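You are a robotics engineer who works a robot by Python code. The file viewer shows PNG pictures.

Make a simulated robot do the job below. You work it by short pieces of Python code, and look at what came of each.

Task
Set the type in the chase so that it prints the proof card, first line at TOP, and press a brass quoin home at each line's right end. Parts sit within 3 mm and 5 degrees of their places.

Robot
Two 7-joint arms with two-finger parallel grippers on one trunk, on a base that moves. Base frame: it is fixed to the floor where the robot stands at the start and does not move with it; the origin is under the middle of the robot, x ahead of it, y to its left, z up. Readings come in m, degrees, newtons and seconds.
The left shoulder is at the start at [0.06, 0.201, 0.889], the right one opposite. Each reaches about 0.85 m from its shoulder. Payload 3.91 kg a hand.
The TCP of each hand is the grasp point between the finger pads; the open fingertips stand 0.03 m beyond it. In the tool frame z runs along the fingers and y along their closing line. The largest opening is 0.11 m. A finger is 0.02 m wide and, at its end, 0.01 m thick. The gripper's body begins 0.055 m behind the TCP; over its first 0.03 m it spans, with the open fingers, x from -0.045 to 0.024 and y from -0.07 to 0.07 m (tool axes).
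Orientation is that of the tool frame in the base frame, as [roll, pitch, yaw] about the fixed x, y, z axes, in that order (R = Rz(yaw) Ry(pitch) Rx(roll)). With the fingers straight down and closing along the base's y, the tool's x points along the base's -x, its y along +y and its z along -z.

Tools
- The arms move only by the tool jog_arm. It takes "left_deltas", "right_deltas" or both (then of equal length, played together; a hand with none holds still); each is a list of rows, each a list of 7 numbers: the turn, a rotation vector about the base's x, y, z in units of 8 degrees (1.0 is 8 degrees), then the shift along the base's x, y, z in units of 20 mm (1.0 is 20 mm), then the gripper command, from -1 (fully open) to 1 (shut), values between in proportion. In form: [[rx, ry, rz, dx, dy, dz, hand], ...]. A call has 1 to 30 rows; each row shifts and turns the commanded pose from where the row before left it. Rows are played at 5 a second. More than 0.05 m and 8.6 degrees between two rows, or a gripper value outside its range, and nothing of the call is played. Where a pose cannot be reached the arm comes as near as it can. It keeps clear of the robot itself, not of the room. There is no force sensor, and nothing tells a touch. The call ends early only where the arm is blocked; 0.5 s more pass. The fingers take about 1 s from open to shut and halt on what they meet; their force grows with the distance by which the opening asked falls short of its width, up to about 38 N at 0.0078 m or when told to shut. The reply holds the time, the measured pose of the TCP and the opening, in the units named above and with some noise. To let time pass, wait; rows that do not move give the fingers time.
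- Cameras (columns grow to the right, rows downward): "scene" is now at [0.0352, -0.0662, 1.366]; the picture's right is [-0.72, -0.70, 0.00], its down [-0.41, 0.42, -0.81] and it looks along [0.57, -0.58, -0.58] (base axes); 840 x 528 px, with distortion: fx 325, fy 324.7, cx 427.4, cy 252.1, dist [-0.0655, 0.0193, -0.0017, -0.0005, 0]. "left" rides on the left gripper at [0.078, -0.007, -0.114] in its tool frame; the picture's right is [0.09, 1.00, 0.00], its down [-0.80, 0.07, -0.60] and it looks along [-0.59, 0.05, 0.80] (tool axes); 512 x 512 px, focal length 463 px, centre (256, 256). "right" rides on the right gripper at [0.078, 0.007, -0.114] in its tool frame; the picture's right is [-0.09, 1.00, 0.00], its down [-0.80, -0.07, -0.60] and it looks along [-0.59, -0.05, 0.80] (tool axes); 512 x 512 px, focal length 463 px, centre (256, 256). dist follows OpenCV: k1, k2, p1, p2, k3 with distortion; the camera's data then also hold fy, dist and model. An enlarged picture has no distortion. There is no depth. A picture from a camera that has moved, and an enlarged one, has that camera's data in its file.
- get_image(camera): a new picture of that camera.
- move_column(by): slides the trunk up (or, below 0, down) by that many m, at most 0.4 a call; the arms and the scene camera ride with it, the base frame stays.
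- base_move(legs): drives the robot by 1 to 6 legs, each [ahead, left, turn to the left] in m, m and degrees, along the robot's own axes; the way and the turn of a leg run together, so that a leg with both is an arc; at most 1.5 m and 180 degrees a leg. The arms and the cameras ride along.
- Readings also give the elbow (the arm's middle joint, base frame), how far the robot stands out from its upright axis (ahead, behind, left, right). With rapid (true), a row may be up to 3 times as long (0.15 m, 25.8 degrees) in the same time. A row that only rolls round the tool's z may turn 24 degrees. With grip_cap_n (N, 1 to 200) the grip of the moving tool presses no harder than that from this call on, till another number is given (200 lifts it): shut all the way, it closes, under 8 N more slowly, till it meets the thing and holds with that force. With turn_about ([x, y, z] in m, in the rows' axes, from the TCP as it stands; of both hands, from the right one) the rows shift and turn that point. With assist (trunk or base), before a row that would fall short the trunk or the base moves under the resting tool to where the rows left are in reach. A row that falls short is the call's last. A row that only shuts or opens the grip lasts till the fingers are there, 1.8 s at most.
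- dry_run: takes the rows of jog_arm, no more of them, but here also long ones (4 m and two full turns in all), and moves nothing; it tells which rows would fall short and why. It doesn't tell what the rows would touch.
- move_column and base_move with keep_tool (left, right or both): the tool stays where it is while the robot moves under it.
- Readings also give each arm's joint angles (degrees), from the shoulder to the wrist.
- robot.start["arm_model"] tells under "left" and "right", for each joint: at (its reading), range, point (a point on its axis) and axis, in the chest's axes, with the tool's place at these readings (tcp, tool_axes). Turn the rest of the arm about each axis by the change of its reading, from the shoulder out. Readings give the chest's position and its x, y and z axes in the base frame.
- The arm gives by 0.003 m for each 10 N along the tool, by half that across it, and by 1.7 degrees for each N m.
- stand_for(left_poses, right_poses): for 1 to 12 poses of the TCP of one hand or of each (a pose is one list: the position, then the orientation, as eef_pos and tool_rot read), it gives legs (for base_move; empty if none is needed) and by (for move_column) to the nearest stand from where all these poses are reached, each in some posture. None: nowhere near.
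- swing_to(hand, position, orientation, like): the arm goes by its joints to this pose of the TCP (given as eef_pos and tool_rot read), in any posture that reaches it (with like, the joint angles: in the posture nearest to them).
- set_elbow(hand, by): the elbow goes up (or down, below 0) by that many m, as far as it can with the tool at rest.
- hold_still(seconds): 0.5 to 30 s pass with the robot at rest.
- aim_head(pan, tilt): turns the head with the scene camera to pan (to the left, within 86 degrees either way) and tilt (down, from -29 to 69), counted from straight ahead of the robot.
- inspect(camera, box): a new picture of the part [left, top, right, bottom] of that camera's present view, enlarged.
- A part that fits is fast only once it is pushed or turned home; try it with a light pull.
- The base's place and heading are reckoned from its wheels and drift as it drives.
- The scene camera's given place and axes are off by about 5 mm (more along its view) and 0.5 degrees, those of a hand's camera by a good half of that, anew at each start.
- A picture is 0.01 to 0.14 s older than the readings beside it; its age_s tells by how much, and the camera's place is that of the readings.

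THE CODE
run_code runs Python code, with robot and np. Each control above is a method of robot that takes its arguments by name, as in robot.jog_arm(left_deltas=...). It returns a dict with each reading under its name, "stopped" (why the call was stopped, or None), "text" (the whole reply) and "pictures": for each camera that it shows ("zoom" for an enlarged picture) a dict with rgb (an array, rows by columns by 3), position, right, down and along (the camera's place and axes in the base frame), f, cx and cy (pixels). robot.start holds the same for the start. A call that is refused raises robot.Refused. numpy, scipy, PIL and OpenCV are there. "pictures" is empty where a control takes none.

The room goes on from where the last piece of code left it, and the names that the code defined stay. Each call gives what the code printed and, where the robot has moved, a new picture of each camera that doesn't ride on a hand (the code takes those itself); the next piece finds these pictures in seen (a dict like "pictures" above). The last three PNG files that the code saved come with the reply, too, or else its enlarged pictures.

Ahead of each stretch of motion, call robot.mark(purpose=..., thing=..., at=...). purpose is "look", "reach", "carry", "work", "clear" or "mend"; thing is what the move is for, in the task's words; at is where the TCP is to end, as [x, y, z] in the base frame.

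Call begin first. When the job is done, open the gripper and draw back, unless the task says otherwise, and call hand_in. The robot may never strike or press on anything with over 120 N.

Request:
begin()

```text
The code runs in /workdir/runs/start0.
clock: 0.0
left_eef_pos: [0.4452, -0.0171, 1.1007]
left_tool_rot: [180.0, -0.1, -180.0]
left_finger_gap: 0.1102
left_joint angles: [-42.3, 38.4, -0.5, 41.8, -15.8, 112.7, 37.4]
left_elbow: [0.2129, 0.1603, 1.1858]
right_eef_pos: [0.2967, -0.42, 1.1126]
right_tool_rot: [179.8, -0.1, -179.9]
right_finger_gap: 0.1104
right_joint angles: [33.2, -6.5, 16.0, 69.1, -18.5, 110.0, -24.7]
right_elbow: [0.0279, -0.2995, 1.2121]
trunk travel left (down, up): [-0.333, 0.257]
robot x, y, heading: [0.001, 0.0041, -0.0]
stands out: [0.498, 0.287, 0.298, 0.491]
chest position: [0.0011, -0.0006, 0.8886]
chest axes: [[1.0, 0.0, -0.0013], [0.0, 1.0, 0.001], [0.0013, -0.001, 1.0]]
head pan, tilt: [-45.7, 35.4]
at 0 s; pictures: scene
```

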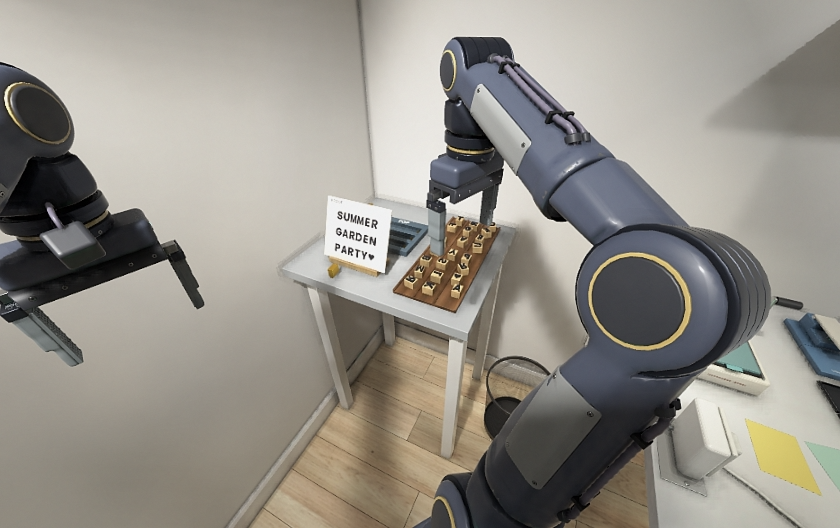

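```python
import json
from PIL import Image
s=robot.start
for k,v in s.items():
    if k not in('pictures','text'): print(k,v)
print({k:(v if k!='rgb' else v.shape) for k,v in s['pictures']['scene'].items()})
r=robot.inspect(camera='scene',box=[300,170,530,330])
print(r['text'])
z=r['pictures']['zoom']
print({k:(v if k!='rgb' else v.shape) for k,v in z.items()})
Image.fromarray(z['rgb']).save('z1.png')
for c in ['left','right']:
    r=robot.get_image(camera=c)
    Image.fromarray(r['pictures'][c]['rgb']).save(c+'.png')
    print({k:(v if k!='rgb' else v.shape) for k,v in r['pictures'][c].items()})
```

```text
stopped None
clock 0.0
left_eef_pos [0.4452, -0.0171, 1.1007]
left_tool_rot [180.0, -0.1, -180.0]
left_finger_gap 0.1102
left_joint angles [-42.3, 38.4, -0.5, 41.8, -15.8, 112.7, 37.4]
left_elbow [0.2129, 0.1603, 1.1858]
right_eef_pos [0.2967, -0.42, 1.1126]
right_tool_rot [179.8, -0.1, -179.9]
right_finger_gap 0.1104
right_joint angles [33.2, -6.5, 16.0, 69.1, -18.5, 110.0, -24.7]
right_elbow [0.0279, -0.2995, 1.2121]
trunk travel left (down, up) [-0.333, 0.257]
robot x, y, heading [0.001, 0.0041, -0.0]
stands out [0.498, 0.287, 0.298, 0.491]
chest position [0.0011, -0.0006, 0.8886]
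chest axes [[1.0, 0.0, -0.0013], [0.0, 1.0, 0.001], [0.0013, -0.001, 1.0]]
head pan, tilt [-45.7, 35.4]
arm_model {'left': {'at': [-42.27, 38.37, -0.51, 41.77, -15.75, 112.73, 37.35], 'range': [[-129.0, 129.0], [-84.0, 118.0], [-147.0, 147.0], [2.0, 152.0], [-164.0, 164.0], [-115.0, 115.0], [-172.0, 172.0]], 'point': [[0.059, 0.1469, -0.151], [0.0588, 0.2023, 0.0001], [0.1053, 0.1898, 0.0894], [0.2137, 0.1609, 0.2977], [0.2868, 0.105, 0.3364], [0.4422, -0.0136, 0.4188], [0.4424, -0.0137, 0.3488]], 'axis': [[-0.0012, 0.3438, 0.9391], [0.673, 0.6949, -0.2535], [-0.4582, 0.1225, -0.8804], [0.6678, 0.7012, -0.25], [-0.7325, 0.5592, -0.3882], [0.6067, 0.7949, 0.0002], [-0.0017, 0.001, 1.0]], 'slides': [False, False, False, False, False, False, False], 'tcp': [0.4426, -0.0138, 0.2138], 'tool_axes': [[-1.0, 0.0, -0.0017], [0.0, 1.0, -0.001], [0.0017, -0.001, -1.0]]}, 'right': {'at': [33.21, -6.47, 15.95, 69.08, -18.48, 109.99, -24.73], 'range': [[-129.0, 129.0], [-84.0, 118.0], [-147.0, 147.0], [2.0, 152.0], [-164.0, 164.0], [-115.0, 115.0], [-172.0, 172.0]], 'point': [[0.059, -0.1455, -0.1507], [0.0588, -0.2005, 0.0005], [0.0491, -0.2291, 0.0973], [0.0265, -0.2958, 0.3232], [0.1117, -0.335, 0.3575], [0.2927, -0.4183, 0.4304], [0.2928, -0.4183, 0.3604]], 'axis': [[0.0012, 0.342, -0.9397], [0.5473, 0.7863, 0.2869], [-0.0956, -0.2818, 0.9547], [0.2976, 0.9071, 0.2975], [0.8531, -0.3926, 0.3436], [0.4181, 0.9084, -0.0002], [0.0016, -0.0009, -1.0]], 'slides': [False, False, False, False, False, False, False], 'tcp': [0.293, -0.4185, 0.2254], 'tool_axes': [[-1.0, -0.0003, -0.0016], [-0.0003, 1.0, -0.0009], [0.0016, -0.0009, -1.0]]}}
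{'position': array([ 0.0352, -0.0662,  1.366 ]), 'right': array([-7.152e-01, -6.989e-01,  3.000e-04]), 'down': array([-0.4064,  0.4156, -0.8137]), 'along': array([ 0.5686, -0.5821, -0.5813]), 'f': 325.0, 'cx': 427.4, 'cy': 252.1, 'fy': 324.7, 'dist': array([-0.0655,  0.0193, -0.0017, -0.0005,  0.    ]), 'model': 'radial', 'age_s': 0.027, 'rgb': (528, 840, 3)}
3.24 times; it has an f, cx and cy of its own
{'position': array([ 0.0352, -0.0662,  1.366 ]), 'right': array([-7.152e-01, -6.989e-01,  3.000e-04]), 'down': array([-0.4064,  0.4156, -0.8137]), 'along': array([ 0.5686, -0.5821, -0.5813]), 'f': 1053.8, 'cx': 461.1, 'cy': 269.1, 'age_s': 0.027, 'rgb': (526, 840, 3)}
{'position': array([ 0.368 , -0.0216,  1.2152]), 'right': array([-0.0884,  0.9961,  0.0011]), 'down': array([0.8018, 0.0706, 0.5935]), 'along': array([ 0.5911,  0.0533, -0.8048]), 'f': 463.4, 'cx': 256.0, 'cy': 256.0, 'age_s': 0.026, 'rgb': (512, 512, 3)}
{'position': array([ 0.2185, -0.4146,  1.2261]), 'right': array([8.83e-02, 9.96e-01, 2.00e-04]), 'down': array([ 0.8014, -0.0712,  0.5939]), 'along': array([ 0.5916, -0.0523, -0.8046]), 'f': 463.4, 'cx': 256.0, 'cy': 256.0, 'age_s': 0.04, 'rgb': (512, 512, 3)}
at 0 s; pictures: z1.png, left.png, right.png
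```

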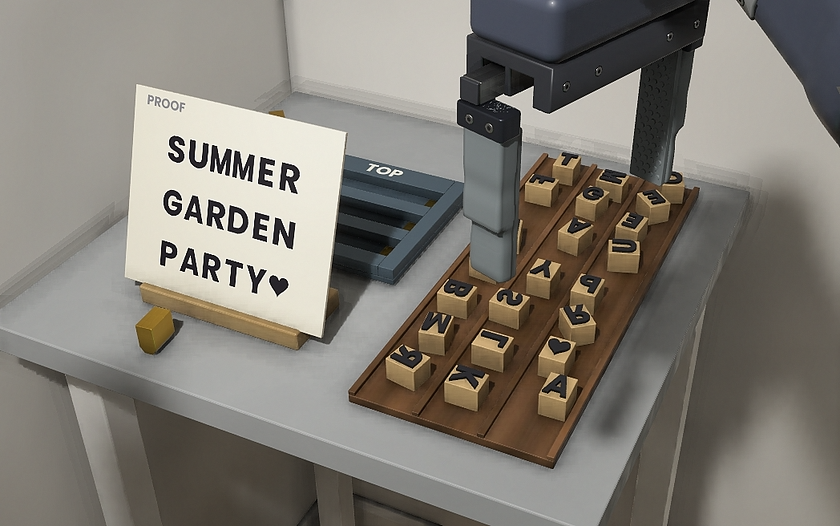

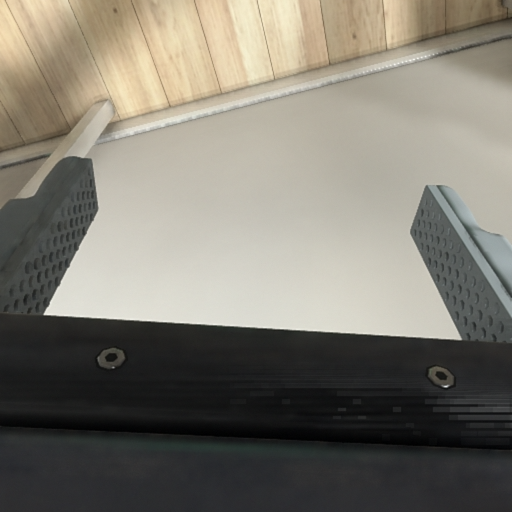

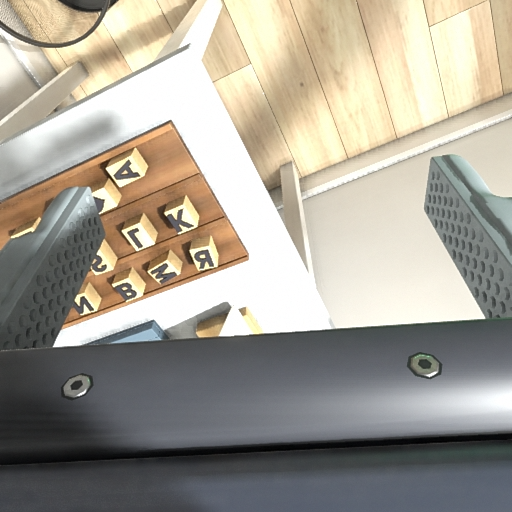

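```python
import cv2
from scipy.spatial.transform import Rotation as Rot
np.set_printoptions(precision=4,suppress=True,linewidth=160)
def ray(p,u,v):
    if 'dist' in p and p.get('dist') is not None:
        K=np.array([[p['f'],0,p['cx']],[0,p.get('fy',p['f']),p['cy']],[0,0,1.]])
        x,y=cv2.undistortPoints(np.array([[[u,v]]],float),K,np.array(p['dist'],float))[0,0]
    else:
        x,y=(u-p['cx'])/p['f'],(v-p['cy'])/p['f']
    d=x*np.array(p['right'])+y*np.array(p['down'])+np.array(p['along'])
    return np.array(p['position'],float),d/np.linalg.norm(d)
def onz(p,u,v,z):
    o,d=ray(p,u,v); return o+d*(z-o[2])/d[2]
def proj(p,X):
    X=np.atleast_2d(X)-np.array(p['position'])
    c=np.c_[X@p['right'],X@p['down'],X@p['along']]
    if 'dist' in p and p.get('dist') is not None:
        K=np.array([[p['f'],0,p['cx']],[0,p.get('fy',p['f']),p['cy']],[0,0,1.]])
        return cv2.projectPoints(c,np.zeros(3),np.zeros(3),K,np.array(p['dist'],float))[0][:,0]
    return np.c_[p['cx']+p['f']*c[:,0]/c[:,2],p['cy']+p['f']*c[:,1]/c[:,2]]
def tri(obs):
    A=np.zeros((3,3));b=np.zeros(3);rs=[]
    for p,u,v in obs:
        o,d=ray(p,u,v);M=np.eye(3)-np.outer(d,d);A+=M;b+=M@o;rs.append((o,M))
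    X=np.linalg.solve(A,b)
    return X,[round(float(np.linalg.norm(M@(X-o))),4) for o,M in rs]
Z1=z
R0=r['pictures']['right']
print('tray near-left corner',tri([(Z1,349,397),(R0,247,257)]))
print('tray near-right corner',tri([(Z1,554,461),(R0,172,122)]))
print('table corner',tri([(robot.start['pictures']['scene'],466,334),(R0,188,47)]))
for b,n in [([315,185,435,290],'a'),([385,205,515,320],'b')]:
    q=robot.inspect(camera='scene',box=b)['pictures']['zoom']
    Image.fromarray(q['rgb']).save(n+'.png')
```

```text
tray near-left corner (array([ 0.5396, -0.4536,  0.7899]), [0.0001, 0.0001])
tray near-right corner (array([ 0.3692, -0.507 ,  0.8002]), [0.0007, 0.0007])
table corner (array([ 0.3118, -0.4813,  0.7842]), [0.0042, 0.0042])
at 0 s; pictures: a.png, b.png
```

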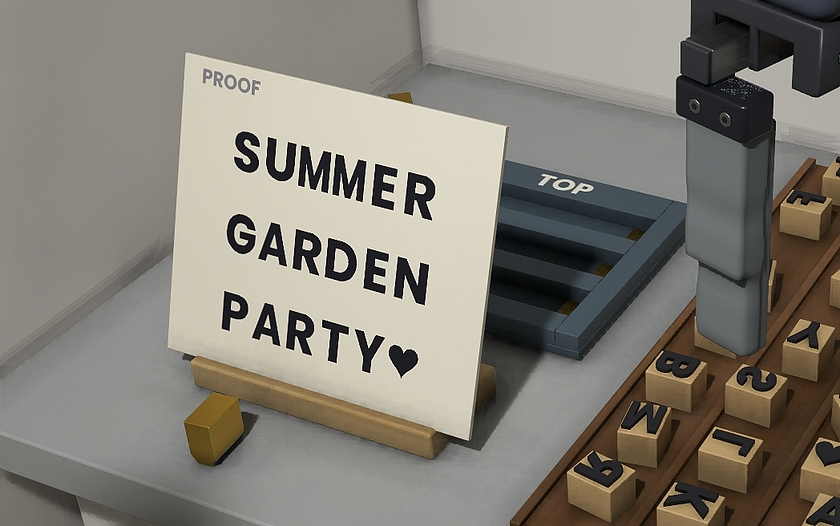

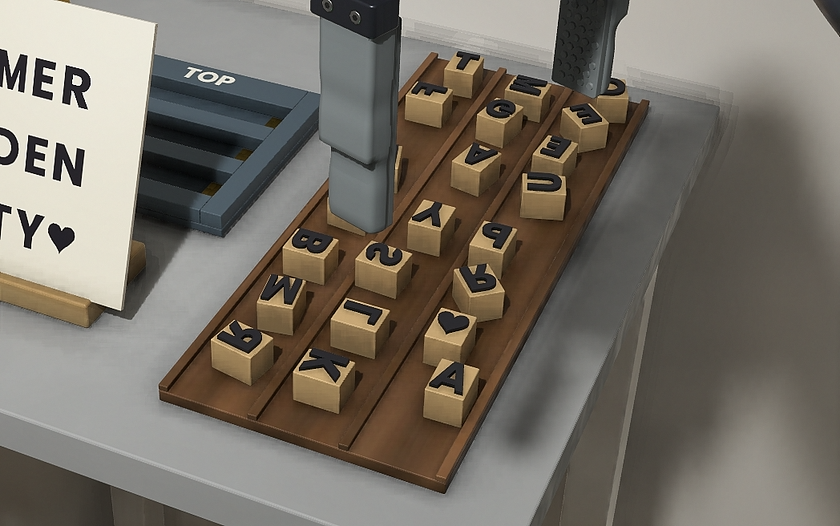

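```python
S0=robot.start['pictures']['scene']
for n,(u,v) in dict(nl=(279,268),nr=(466,334),fr=(517,229),fl=(374,198)).items():
    print(n,onz(S0,u,v,0.785))
for n,(u,v) in dict(ch_nr=(384,277),ch_fr=(464,183),q=(153,340),card_l=(140,298),card_r=(300,345),tray_fl=(543,155),tray_fr=(697,190)).items():
    print(n,onz(Z1,u,v,0.795))
def ortho(p,z,c,ang,w,h,res=0.0005):
    # top view; image up = direction ang (deg, base), centre c
    a=np.radians(ang);up=np.array([np.cos(a),np.sin(a),0]);rt=np.array([np.sin(a),-np.cos(a),0])
    W,H=int(w/res),int(h/res)
    uu,vv=np.meshgrid((np.arange(W)-W/2)*res,(np.arange(H)-H/2)*res)
    X=np.array([c[0],c[1],z])+uu[...,None]*rt-vv[...,None]*up
    P=proj(p,X.reshape(-1,3)).reshape(H,W,2).astype(np.float32)
    return cv2.remap(np.ascontiguousarray(p['rgb']),P[...,0],P[...,1],cv2.INTER_CUBIC)
Image.fromarray(ortho(S0,0.785,(0.3,-0.5),0,2.0,1.6,0.002)).save('o.png')
Image.fromarray(ortho(S0,0.0,(0.3,-0.5),0,3.0,2.4,0.003)).save('o2.png')
```

```text
nl [ 0.8562 -0.2885  0.785 ]
nr [ 0.3154 -0.4793  0.785 ]
fr [ 0.4787 -0.9608  0.785 ]
fl [ 1.019  -0.7657  0.785 ]
ch_nr [ 0.6358 -0.5793  0.795 ]
ch_fr [ 0.7005 -0.7516  0.795 ]
q [ 0.7087 -0.3802  0.795 ]
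card_l [ 0.7686 -0.4046  0.795 ]
card_r [ 0.614  -0.4635  0.795 ]
tray_fl [ 0.6801 -0.8551  0.795 ]
tray_fr [ 0.5171 -0.9112  0.795 ]
at 0 s; pictures: o.png, o2.png
```

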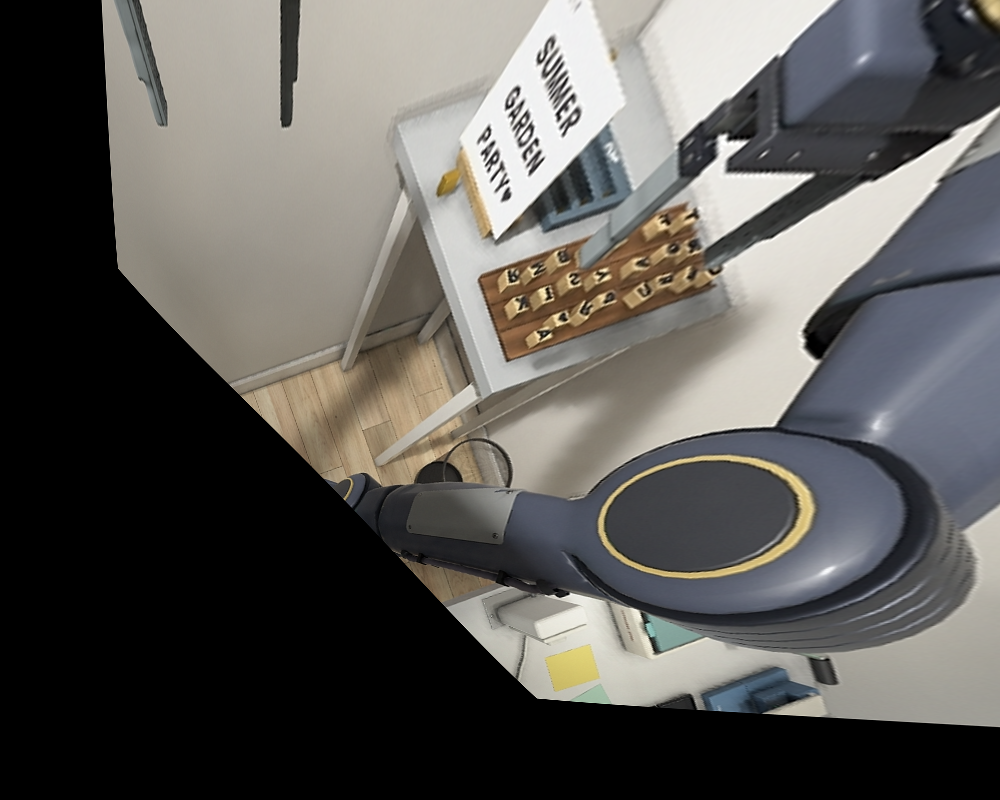

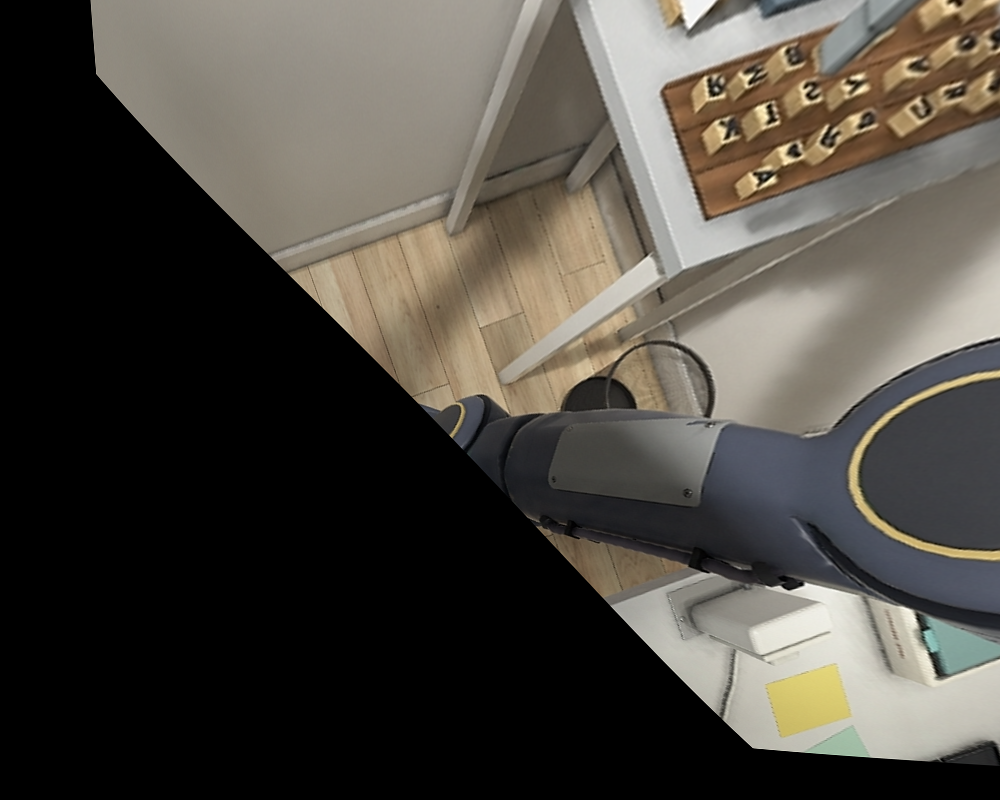

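```python
TH=np.radians(-70.9); TU=np.array([np.cos(TH),np.sin(TH),0]); TV=np.array([-np.sin(TH),np.cos(TH),0]); TO=np.array([0.586,-0.384,0])
def T2B(u,v,z): return TO+u*TU+v*TV+np.array([0,0,z])
def B2T(X): X=np.array(X)-TO; return np.array([X@TU,X@TV,X[2]])
print('q2',B2T(onz(Z1,277,113,0.81)),'q1',B2T(onz(Z1,155,317,0.81)))
print('card top l',B2T(onz(Z1,136,85,0.94)),B2T(onz(Z1,347,132,0.94)))
print('card bottom',B2T(onz(Z1,125,276,0.80)),B2T(onz(Z1,323,338,0.80)))
for n,(u,v) in dict(T=(568,158),D=(673,178),R=(406,358),A=(558,385)).items(): print(n,B2T(onz(Z1,u,v,0.825)))
print('wall base',B2T(onz(S0,245,528,0)),B2T(onz(S0,336,405,0)),B2T(onz(S0,380,345,0)))
print('legs',B2T(onz(S0,347,407,0)),B2T(onz(S0,447,457,0)))
print('desk',B2T(onz(S0,648,450,0.75)),B2T(onz(S0,655,527,0.75)))
print('robot',B2T([0,0,0]))
def P(u,v,z,yaw=0): return list(map(float,T2B(u,v,z)))+[180,0,180-70.9+yaw]
poses=[P(0.44,-0.1,0.84),P(0.44,-0.22,0.84),P(0.08,-0.1,0.84),P(0.08,-0.22,0.84),P(0.35,0.2,0.84,90),P(0.23,0.2,0.84,90),P(0.23,0.02,0.84,90),P(0.35,0.02,0.84,90)]
for kw in [dict(right_poses=poses),dict(left_poses=poses),dict(right_poses=poses[:4],left_poses=poses[4:]),dict(right_poses=poses[:4]),dict(right_poses=poses[4:]),dict(left_poses=poses[4:])]:
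    try:
        q=robot.stand_for(**kw); print(list(kw),q['text'])
    except Exception as e: print(e)
```

```text
q2 [0.4117 0.237  0.81  ] q1 [0.0485 0.1215 0.81  ]
card top l [0.1949 0.2325 0.94  ] [0.1989 0.0109 0.94  ]
card bottom [0.0951 0.1948 0.8   ] [ 0.0956 -0.0159  0.8   ]
T [ 0.4309 -0.1094  0.825 ]
D [ 0.4379 -0.2191  0.825 ]
R [ 0.0767 -0.1059  0.825 ]
A [ 0.0982 -0.2258  0.825 ]
wall base [-0.4688  0.2693  0.    ] [0.0263 0.2672 0.    ] [0.393  0.2667 0.    ]
legs [0.0401 0.218  0.    ] [ 0.0383 -0.2569  0.    ]
desk [-0.0878 -0.6716  0.75  ] [-0.2087 -0.6739  0.75  ]
robot [-0.5546 -0.4281  0.    ]
['right_poses'] legs: [[0.375, -0.15, 0.0]]
by: 0.0
['left_poses'] legs: [[0.225, -0.225, 0.0], [0.0, 0.0, -90.0]]
by: 0.1
['right_poses', 'left_poses'] legs: None
by: None
['right_poses'] legs: [[0.225, -0.225, 0.0]]
by: 0.0
['right_poses'] legs: [[0.375, -0.15, 0.0], [0.0, 0.0, 15.0]]
by: 0.1
['left_poses'] legs: [[0.375, -0.15, 0.0], [0.0, 0.0, -90.0]]
by: 0.1
at 0 s; pictures: scene
```

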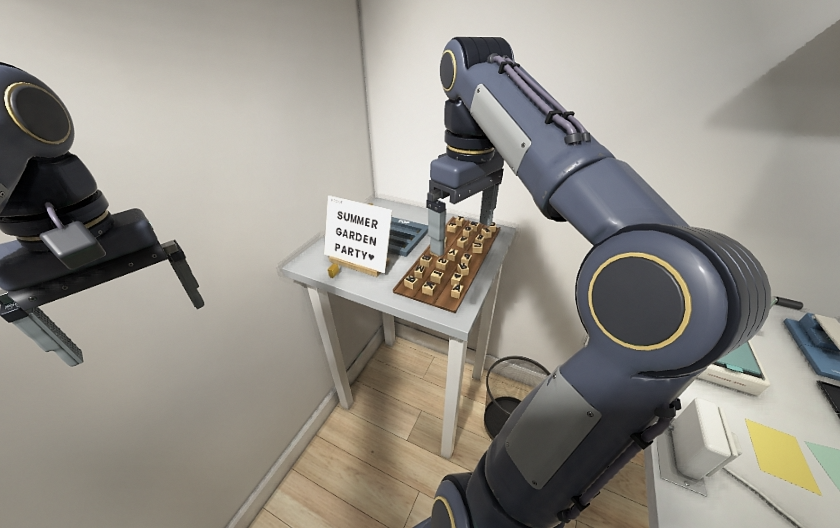

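```python
robot.mark(purpose='look',thing='floor and desk beside the table',at=[0.4452,-0.0171,1.1007])
r=robot.aim_head(pan=-84,tilt=56)
print(r['text'])
```

```text
clock: 1.4
left_eef_pos: [0.4453, -0.0173, 1.1007]
left_tool_rot: [180.0, -0.1, -180.0]
left_finger_gap: 0.1102
left_joint angles: [-42.3, 38.5, -0.5, 41.6, -15.8, 112.9, 37.3]
left_elbow: [0.2168, 0.161, 1.1876]
right_eef_pos: [0.2969, -0.42, 1.1128]
right_tool_rot: [179.8, -0.1, -179.9]
right_finger_gap: 0.1104
right_joint angles: [33.2, -6.4, 16.0, 69.0, -18.5, 110.1, -24.7]
right_elbow: [0.0294, -0.2951, 1.2101]
trunk travel left (down, up): [-0.333, 0.257]
robot x, y, heading: [0.001, 0.0041, -0.0]
stands out: [0.498, 0.287, 0.298, 0.491]
chest position: [0.0011, -0.0006, 0.8886]
chest axes: [[1.0, 0.0, -0.0013], [0.0, 1.0, 0.001], [0.0013, -0.001, 1.0]]
head pan, tilt: [-83.9, 55.9]
at 1 s; pictures: scene
```

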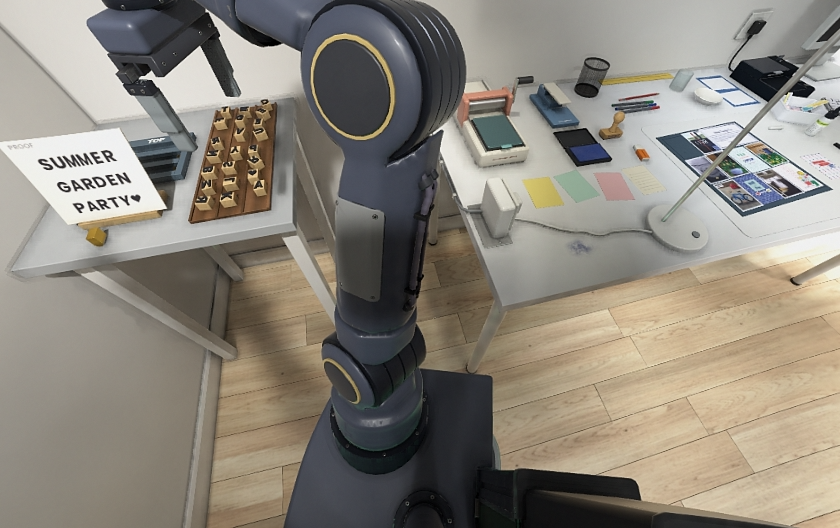

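```python
S1=seen['scene']
print({k:v for k,v in S1.items() if k!='rgb'})
for n,(u,v,zz) in dict(deskcorner=(503,306,0.76),deskedge=(838,233,0.76),lamp=(676,226,0.78),leg=(470,371,0),tnl=(8,274,0.79),tnr=(295,232,0.79),tfr=(294,98,0.79),legl=(232,356,0),sliver=(498,455,0.25)).items():
    X=onz(S1,u,v,zz); print(n,X,B2T(X))
for zz in [0.9,1.0,1.1,1.2]: print('pole',onz(S1,836,30,zz))
q=robot.inspect(camera='scene',box=[0,85,310,280])['pictures']['zoom']; Image.fromarray(q['rgb']).save('a.png'); Z2=q
q=robot.inspect(camera='scene',box=[400,340,680,527])['pictures']['zoom']; Image.fromarray(q['rgb']).save('b.png')

AM=robot.start['arm_model']
def fk(hand,q,full=False):
    m=AM[hand];R=np.eye(3);t=np.zeros(3);pts=[];axs=[]
    for i in range(7):
        a=np.array(m['axis'][i]);a=a/np.linalg.norm(a);p=np.array(m['point'][i])
        pts.append(R@p+t);axs.append(R@a)
        Ri=Rot.from_rotvec(a*np.radians(q[i]-m['at'][i])).as_matrix()
        t=R@(p-Ri@p)+t;R=R@Ri
    X=R@np.array(m['tcp'])+t;Rt=R@np.array(m['tool_axes']).T
    return (X,Rt,np.array(pts),np.array(axs)) if full else (X,Rt)
def ik(hand,X,Rt,q0,iters=80,pull=0.0):
    q=np.array(q0,float);rg=np.array(AM[hand]['range'])
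    for _ in range(iters):
        x,R,pts,axs=fk(hand,q,True)
        e=np.r_[X-x,0.3*Rot.from_matrix(Rt@R.T).as_rotvec()]
        if np.linalg.norm(e)<2e-4 and _>5: break
        J=np.r_[np.cross(axs,x-pts).T,0.3*axs.T]
        dq=J.T@np.linalg.solve(J@J.T+1e-4*np.eye(6),e)
        dq*=min(1,0.3/np.abs(dq).max())
        q=np.clip(q+np.degrees(dq),rg[:,0]+2,rg[:,1]-2)
    return q,np.linalg.norm(e)
x,R,pts,axs=fk('left',AM['left']['at'],True)
print(np.linalg.norm(pts[3]-pts[1]),np.linalg.norm(pts[5]-pts[3]))
best=0
for j4 in [2,10,15,20,30,42]:
    q=list(AM['left']['at']);q[3]=j4
    x,R,pts,axs=fk('left',q,True);print(j4,np.linalg.norm(pts[5]-pts[1]))
```

```text
{'position': array([-0.0205, -0.074 ,  1.3365]), 'right': array([-0.9944, -0.1058,  0.0012]), 'down': array([-0.0883,  0.824 , -0.5596]), 'along': array([ 0.0582, -0.5566, -0.8288]), 'f': 325.0, 'cx': 427.4, 'cy': 252.1, 'fy': 324.7, 'dist': array([-0.0655,  0.0193, -0.0017, -0.0005,  0.    ]), 'model': 'radial', 'age_s': 0.037}
deskcorner [-0.1389 -0.3514  0.76  ] [-0.268  -0.6743  0.76  ]
deskedge [-0.9418 -0.6163  0.76  ] [-0.2804 -1.5197  0.76  ]
lamp [-0.5348 -0.578   0.78  ] [-0.1834 -1.1225  0.78  ]
leg [-0.1578 -0.4162  0.    ] [-0.2129 -0.7134  0.    ]
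tnl [ 0.8611 -0.2939  0.79  ] [0.0048 0.2894 0.79  ]
tnr [ 0.3048 -0.4622  0.79  ] [-0.0181 -0.2913  0.79  ]
tfr [ 0.4865 -0.9661  0.79  ] [ 0.5175 -0.2845  0.79  ]
legl [ 0.828  -0.3628  0.    ] [0.0592 0.2356 0.    ]
sliver [-0.2227 -0.1192  0.25  ] [-0.5148 -0.6776  0.25  ]
pole [-1.2399 -1.3873  0.9   ]
pole [-0.9606 -1.0864  1.    ]
pole [-0.6812 -0.7856  1.1   ]
pole [-0.4018 -0.4847  1.2   ]
0.3380439764291031 0.3119738931385124
2 0.6499192632441936
10 0.6475495268493275
15 0.644467636435695
20 0.640161008486846
30 0.6279088269893663
42 0.6069207541549527
at 1 s; pictures: a.png, b.png
```

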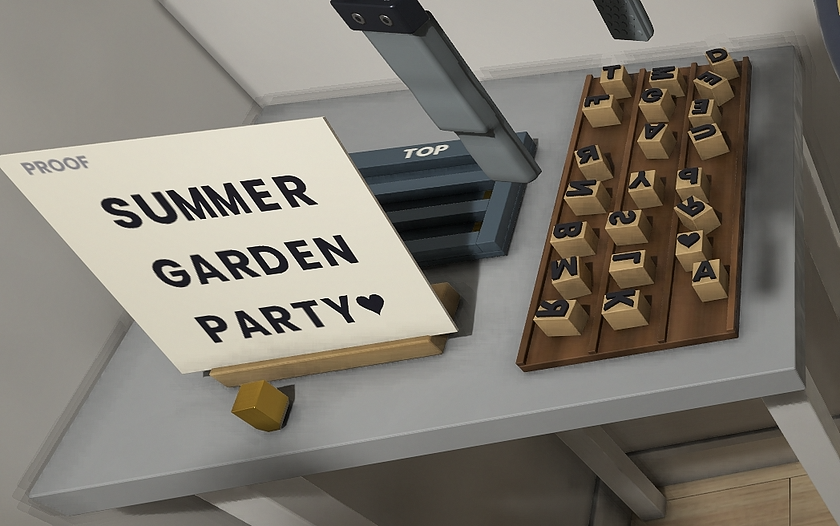

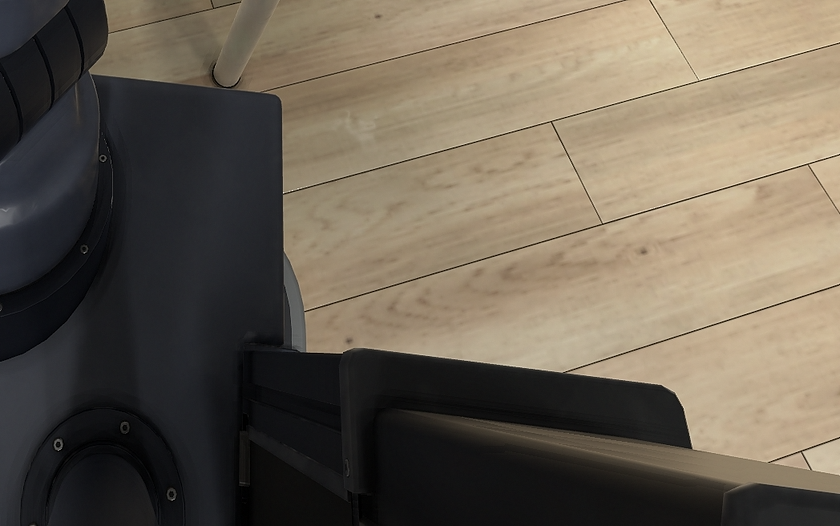

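```python
for u,v in [(283,527),(300,470),(330,402),(420,368),(492,377)]:
    print([onz(S1,u,v,zz).round(3).tolist() for zz in (0.70,0.78)])
print('card TR',B2T(tri([(Z1,347,132),(Z2,325,117)])[0]),'TL',B2T(tri([(Z1,136,85),(Z2,-3,155)])[0]))
def Rz(a): return Rot.from_euler('z',a,degrees=True).as_matrix()
RD=np.diag([-1.,1,-1])
def evalstand(cu,cv,psi,by):
    out=[]
    for nm,(u,v,zz,yaw) in dict(tfl=(0.44,-0.11,0.83,0),tfr=(0.44,-0.22,0.83,0),tfrh=(0.44,-0.22,0.9,0),tnl=(0.08,-0.11,0.83,0),tnr=(0.08,-0.22,0.83,0),cfl=(0.35,0.19,0.83,90),cnl=(0.23,0.19,0.83,90),cnr=(0.23,0.02,0.83,90),q2=(0.42,0.237,0.81,90),q1=(0.05,0.12,0.81,90),q1h=(0.05,0.12,1.03,90)).items():
        X=Rz(-psi)@np.array([u-cu,v-cv,zz-0.889-by]);Rt=Rz(yaw-psi)@RD
        q,e=ik('left',X,Rt,AM['left']['at'])
        el=Rz(psi)@fk('left',q,True)[2][3]+[cu,cv,0.889+by]
        print(nm,q.round(0),round(e,4),el.round(2))
for st in [(-0.27,-0.19,-20,0.18),(-0.27,-0.2,-25,0.2)]:
    print(st);evalstand(*st)
```

```text
[[0.192, 0.035, 0.7], [0.165, 0.021, 0.78]]
[[0.189, -0.042, 0.7], [0.162, -0.046, 0.78]]
[[0.166, -0.153, 0.7], [0.143, -0.143, 0.78]]
[[0.01, -0.233, 0.7], [0.006, -0.213, 0.78]]
[[-0.128, -0.23, 0.7], [-0.114, -0.21, 0.78]]
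card TR [ 0.0989 -0.0548  1.0055] TL [0.085  0.1209 1.0135]
(-0.27, -0.19, -20, 0.18)
tfl [  8.  67. -10.  48. -11.  62.  14.] 0.0 [ 0.17 -0.05  1.18]
tfr [ -0.  76.  -9.  35. -13.  69.  23.] 0.0 [ 0.17 -0.11  1.15]
tfrh [ -3.  70.  -9.  35. -12.  75.  23.] 0.0001 [ 0.16 -0.1   1.18]
tnl [-20.  39. -24. 136. -34.  10.  54.] 0.0 [ 0.05 -0.07  1.34]
tnr [-32.  47. -15. 125. -25.  18.  64.] 0.0 [ 0.04 -0.13  1.33]
cfl [ 26.  51. -31.  68.  12.  51.  60.] 0.0 [0.14 0.07 1.23]
cnl [ 26.  37. -32.  97.  10.  35.  53.] 0.0 [0.09 0.08 1.29]
cnr [  5.  38. -28. 109.  -2.  27.  86.] 0.0001 [0.09 0.01 1.31]
q2 [ 36.  67. -30.  33.  14.  68.  61.] 0.0 [0.17 0.1  1.13]
q1 [ 36.  26. -24. 136. -18.   4.  72.] 0.0 [0.03 0.11 1.33]
q1h [-17. -29. -41. 127. -39.  72. 100.] 0.0001 [-0.24  0.17  1.33]
(-0.27, -0.2, -25, 0.2)
tfl [ 13.  63. -12.  55. -10.  56.  11.] 0.0001 [ 0.18 -0.06  1.21]
tfr [  5.  71. -11.  45. -11.  62.  22.] 0.0001 [ 0.18 -0.12  1.18]
tfrh [  3.  64. -11.  46. -11.  68.  22.] 0.0001 [ 0.17 -0.11  1.22]
tnl [-16.  42. -30. 139. -38.   1.  56.] 0.0 [ 0.08 -0.11  1.35]
tnr [-28.  48. -20. 129. -28.  11.  66.] 0.0 [ 0.06 -0.17  1.34]
cfl [ 33.  51. -33.  69.  17.  49.  55.] 0.0001 [0.16 0.05 1.24]
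cnl [ 34.  39. -33.  97.  17.  33.  44.] 0.0 [0.11 0.07 1.3 ]
cnr [ 14.  38. -28. 111.   1.  23.  80.] 0.0 [ 0.11 -0.    1.32]
q2 [ 43.  67. -32.  34.  19.  66.  58.] 0.0 [0.18 0.08 1.14]
q1 [ 53.  28. -17. 134. -20.   1.  68.] 0.0002 [0.05 0.12 1.33]
q1h [-15. -35. -47. 129. -45.  72.  99.] 0.0 [-0.24  0.17  1.33]
at 1 s; pictures: none, as the robot has not moved
```

```python
goal=T2B(-0.28,-0.2,0); th=np.radians(-70.9-22)
d=goal[:2]-np.array([0.001,0.0041])
V=np.array([[np.sin(th),-(1-np.cos(th))],[1-np.cos(th),np.sin(th)]])/th
al=np.linalg.solve(V,d); print(goal,al)
endtcp=goal+Rz(np.degrees(th))@np.array([0.4453,-0.0173,1.2407])
robot.mark(purpose='reach',thing='type tray and chase',at=[float(x) for x in endtcp])
r=robot.move_column(by=0.14); print(r['stopped'])
r=robot.base_move(legs=[[float(al[0]),float(al[1]),float(np.degrees(th))]]); print(r['stopped'])
r=robot.aim_head(pan=36,tilt=52)
print(r['text'])
L=robot.get_image(camera='left')['pictures']['left']; Image.fromarray(L['rgb']).save('left.png')
```

```text
[ 0.3054 -0.1849  0.    ] [0.3878 0.1011]
None
None
clock: 10.4
left_eef_pos: [0.2766, -0.6357, 1.2408]
left_tool_rot: [180.0, 0.0, 88.0]
left_finger_gap: 0.1102
left_joint angles: [-42.2, 38.6, -0.2, 41.2, -16.0, 113.2, 37.4]
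left_elbow: [0.4604, -0.4105, 1.3243]
right_eef_pos: [-0.1224, -0.4729, 1.252]
right_tool_rot: [179.8, -0.2, 88.0]
right_finger_gap: 0.1104
right_joint angles: [33.0, -6.3, 15.9, 68.7, -18.6, 110.3, -24.7]
right_elbow: [0.0129, -0.2122, 1.3512]
trunk travel left (down, up): [-0.471, 0.119]
robot x, y, heading: [0.3074, -0.1931, -91.8]
stands out: [0.499, 0.287, 0.298, 0.491]
chest position: [0.3074, -0.1914, 1.0274]
chest axes: [[-0.0329, -0.9995, -0.0013], [0.9995, -0.0329, 0.0009], [-0.001, -0.0013, 1.0]]
head pan, tilt: [36.1, 51.9]
at 10 s; pictures: scene, left.png
```

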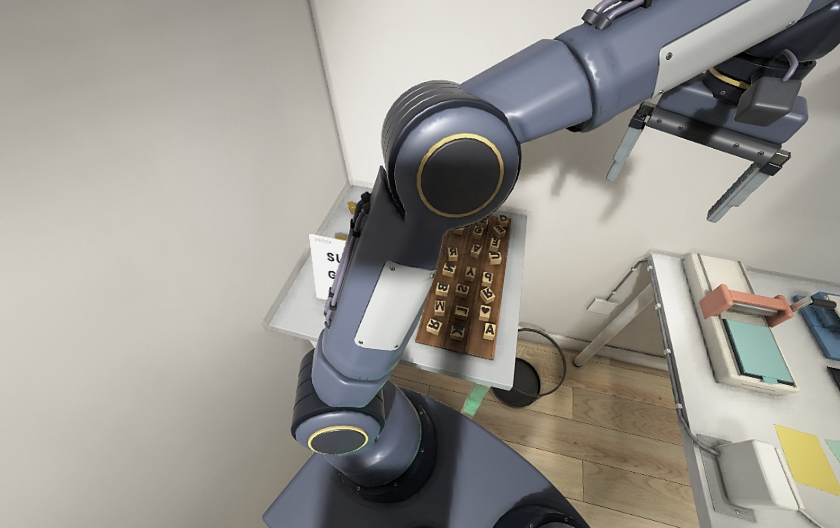

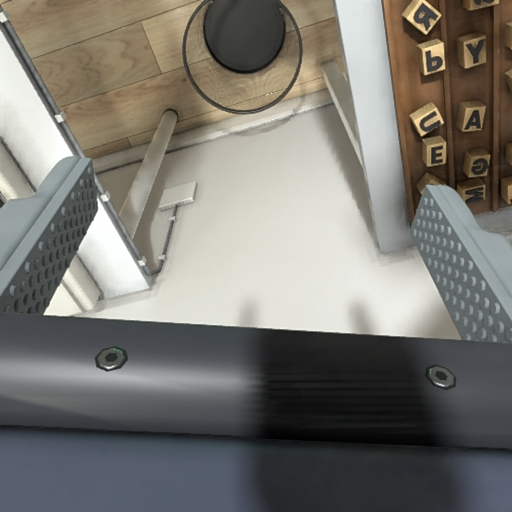

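```python
S2=seen['scene']
def zoom(cam,box,name=None):
    q=robot.inspect(camera=cam,box=[int(b) for b in box])['pictures']['zoom']
    if name: Image.fromarray(q['rgb']).save(name)
    return q
Z3=zoom('scene',[350,200,600,370],'a.png')
Z4=zoom('scene',[400,330,580,440],'b.png')
Z5=zoom('scene',[280,170,420,260],'c.png')
for n,(u,v) in dict(nl=(264,321),nr=(512,386),fr=(526,212),fl=(352,186)).items():
    print(n,[B2T(onz(S2,u,v,zz)).round(3) for zz in (0.78,0.80)])
```

```text
nl [array([0.   , 0.295, 0.78 ]), array([-0.006,  0.282,  0.8  ])]
nr [array([ 0.005, -0.291,  0.78 ]), array([-0.002, -0.287,  0.8  ])]
fr [array([ 0.531, -0.277,  0.78 ]), array([ 0.51 , -0.274,  0.8  ])]
fl [array([0.505, 0.283, 0.78 ]), array([0.484, 0.271, 0.8  ])]
at 10 s; pictures: a.png, b.png, c.png
```

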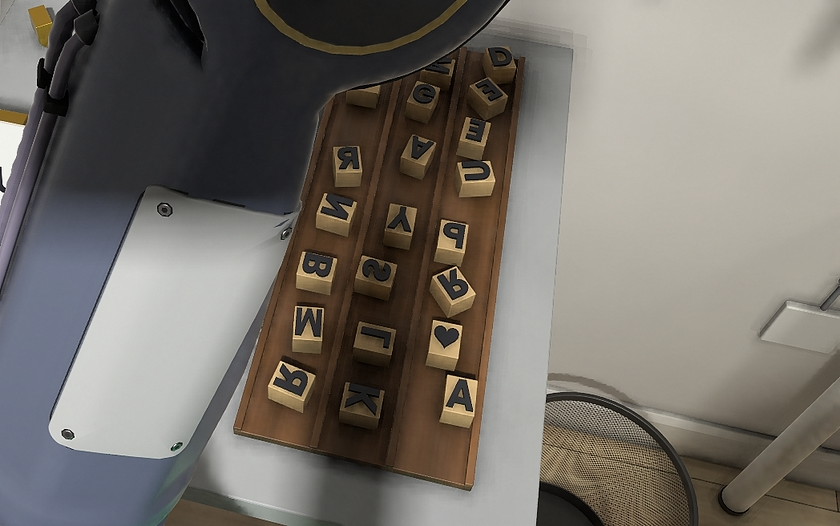

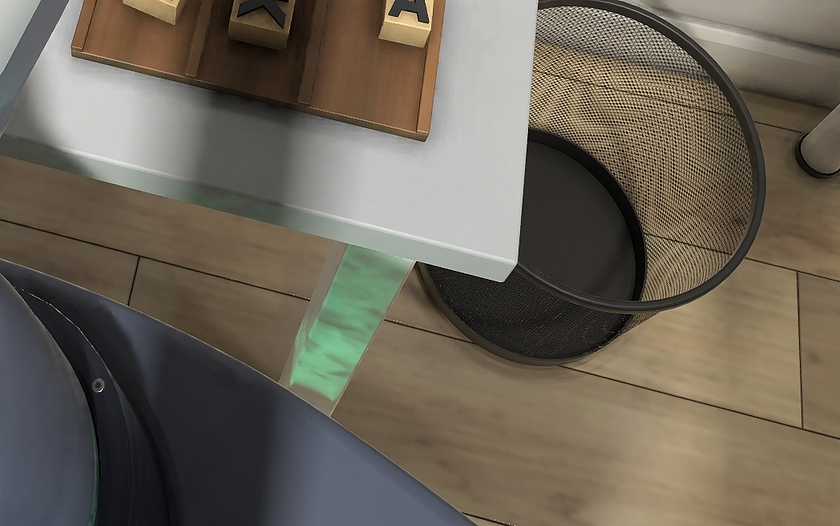

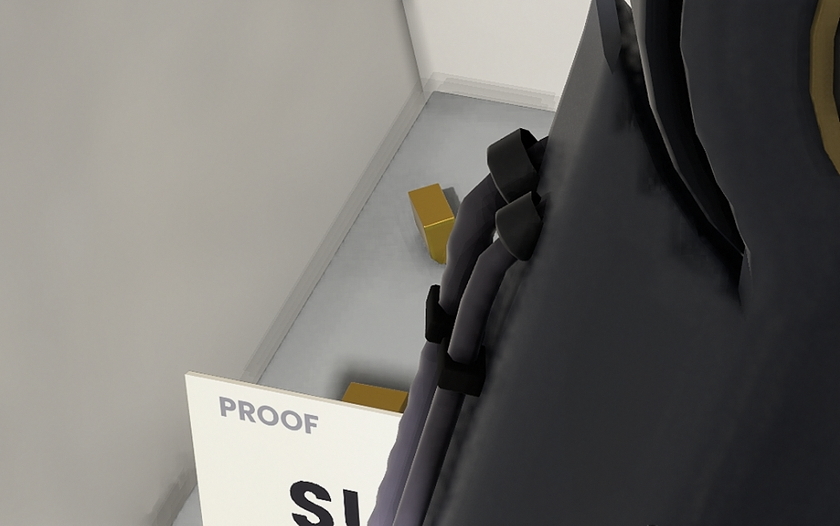

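```python
ST={'r':r,'g':-1.0}
def gcmd(gap): return float(np.clip(1-gap/0.055,-1,1))
def curR(): return Rot.from_euler('xyz',ST['r']['left_tool_rot'],degrees=True).as_matrix()
def curP(): return np.array(ST['r']['left_eef_pos'],float)
def RT(yaw): return Rz(np.degrees(TH)+yaw)@RD     # fingers down, yaw relative to the table
def yawT(R): 
    x=-R[:,0]; return (np.degrees(np.arctan2(x[1],x[0])-TH)+180)%360-180
def mkrows(Ps,Rs,Gs,P0,R0):
    rows=[];p=P0;Rp=R0
    for X,R,g in zip(Ps,Rs,Gs):
        rv=np.degrees(Rot.from_matrix(R@Rp.T).as_rotvec())/8
        rows.append([float(a) for a in np.r_[rv,(X-p)/0.02,g]]);p=X;Rp=R
    return rows
def brief(r):
    R=Rot.from_euler('xyz',r['left_tool_rot'],degrees=True).as_matrix()
    print('t',r['clock'],'stop',r['stopped'],'T',B2T(r['left_eef_pos']),'yaw %.1f'%yawT(R),'rot',r['left_tool_rot'],'gap',r['left_finger_gap'],'\n  q',r['left_joint angles'],'elb',B2T(r['left_elbow']).round(3),'chest z',r['chest position'][2])
def ease(n): 
    t=np.arange(1,n+1)/n; return t*t*(3-2*t)*0.6+0.4*t
P0=curP();R0_=curR();y0=yawT(R0_);tgt=T2B(0.25,-0.26,1.12)
s=ease(18)
Ps=[P0+(tgt-P0)*a for a in s];Rs=[RT(y0+(90-y0)*a) for a in s]
rows=mkrows(Ps,Rs,[-1]*18,P0,R0_)
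print(np.abs(np.array(rows)).max(0))
print(robot.dry_run(left_deltas=rows)['text'])
```

```text
[0.     0.     1.0001 0.524  0.2507 0.435  1.    ]
every row is in reach
at 10 s; pictures: scene
```

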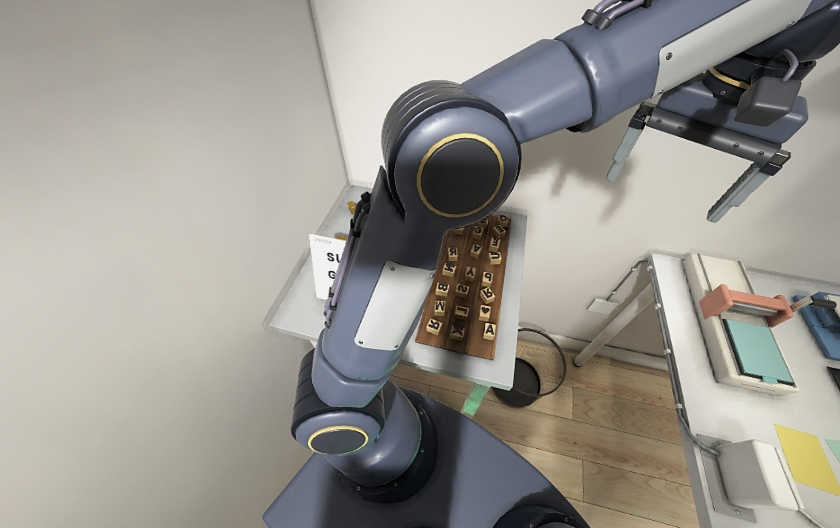

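```python
import pickle
robot.mark(purpose='reach',thing='type in the tray',at=[float(x) for x in tgt])
ST['r']=r=robot.jog_arm(left_deltas=rows); brief(r)
def snap(name=None,cam='left'):
    q=robot.get_image(camera=cam); p=q['pictures'][cam]
    if name: Image.fromarray(p['rgb']).save(name)
    return p
L1=snap('left.png'); print({k:v for k,v in L1.items() if k!='rgb'})
print(r.keys(), robot.get_image(camera='left').keys())
```

```text
t 15.1 stop None T [ 0.2493 -0.2577  1.1201] yaw 89.9 rot [179.9, -0.2, -161.0] gap 0.1102 
  q [-35.2, 31.4, -25.1, 67.0, -6.5, 88.6, 124.3] elb [-0.011 -0.082  1.333] chest z 1.0274
{'position': array([ 0.3515, -0.7353,  1.2353]), 'right': array([-0.4083,  0.9128,  0.001 ]), 'down': array([0.7359, 0.3285, 0.592 ]), 'along': array([ 0.5401,  0.2425, -0.8059]), 'f': 463.4, 'cx': 256.0, 'cy': 256.0, 'age_s': 0.038}
dict_keys(['stopped', 'text', 'clock', 'left_eef_pos', 'left_tool_rot', 'left_finger_gap', 'left_joint angles', 'left_elbow', 'right_eef_pos', 'right_tool_rot', 'right_finger_gap', 'right_joint angles', 'right_elbow', "left joints allow a turn about the tool's z of", 'trunk travel left (down, up)', 'robot x, y, heading', 'stands out', 'chest position', 'chest axes', 'head pan, tilt', 'pictures']) dict_keys(['stopped', 'text', 'taken', 'pictures'])
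at 15 s; pictures: scene, left.png
```

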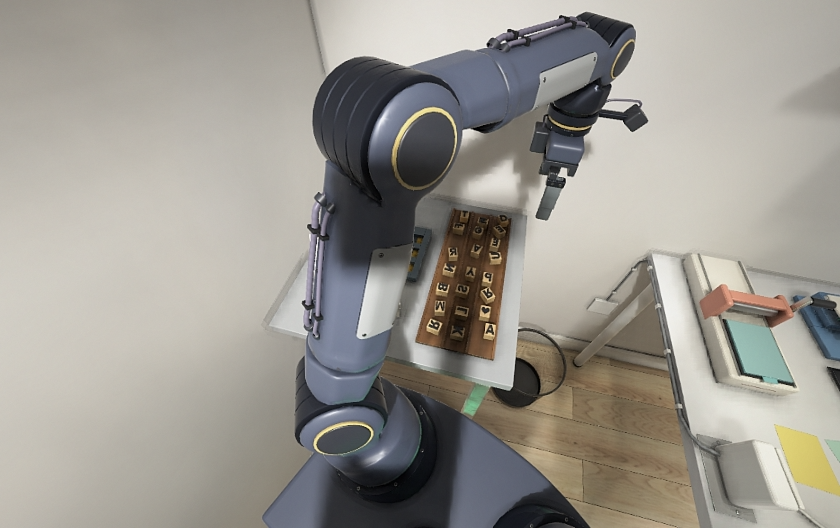

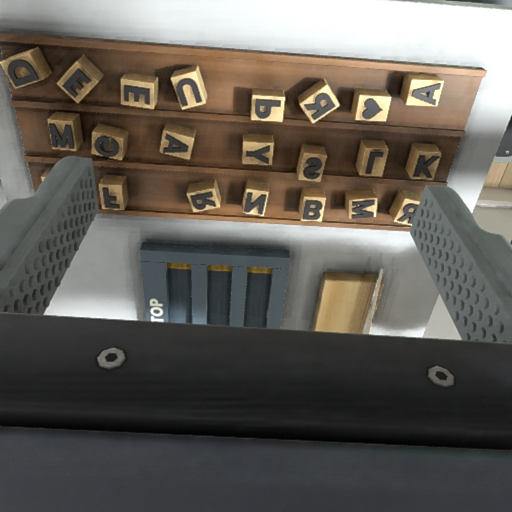

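```python
def hires(cam='left',box=(0,0,512,344),k=4):
    base=snap(cam=cam);H0,W0=base['rgb'].shape[:2]
    l,t,rr,b=box
    W,H=int((rr-l)*k),int((b-t)*k)
    out=dict(position=base['position'],right=base['right'],down=base['down'],along=base['along'],f=base['f']*k,cx=(base['cx']-l)*k,cy=(base['cy']-t)*k)
    acc=np.zeros((H,W,3),np.float32);wt=np.zeros((H,W),np.float32)
    tw,th_=W0/k,H0/k
    nx=max(1,int(np.ceil((rr-l-6)/(tw-6))));ny=max(1,int(np.ceil((b-t-6)/(th_-6))))
    for x0 in np.linspace(l,max(l,rr-tw),nx):
        for y0 in np.linspace(t,max(t,b-th_),ny):
            x0_=min(x0,W0-tw);y0_=min(y0,H0-th_)
            q=zoom(cam,[x0_,y0_,x0_+tw,y0_+th_])
            s=out['f']/q['f']
            M=np.array([[s,0,out['cx']-s*q['cx']+0.5*s-0.5],[0,s,out['cy']-s*q['cy']+0.5*s-0.5]])
            im=q['rgb'].astype(np.float32);h,w=im.shape[:2]
            wy=np.minimum(np.arange(h)+1,h-np.arange(h));wx=np.minimum(np.arange(w)+1,w-np.arange(w))
            ww=np.minimum(np.minimum(wy[:,None],wx[None,:]),12).astype(np.float32)
            wi=cv2.warpAffine(ww,M,(W,H));acc+=cv2.warpAffine(im,M,(W,H),borderMode=cv2.BORDER_REPLICATE)*wi[...,None];wt+=wi
    out['rgb']=(acc/np.maximum(wt,1e-6)[...,None]).clip(0,255).astype(np.uint8)
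    return out
H1=hires(); print(H1['rgb'].shape)
Image.fromarray(H1['rgb']).save('h1.png')
Z6=zoom('scene',[380,195,560,310],'b.png')
Z7=zoom('scene',[380,260,560,375],'c.png')
```

```text
(1376, 2048, 3)
at 15 s; pictures: b.png, c.png
```

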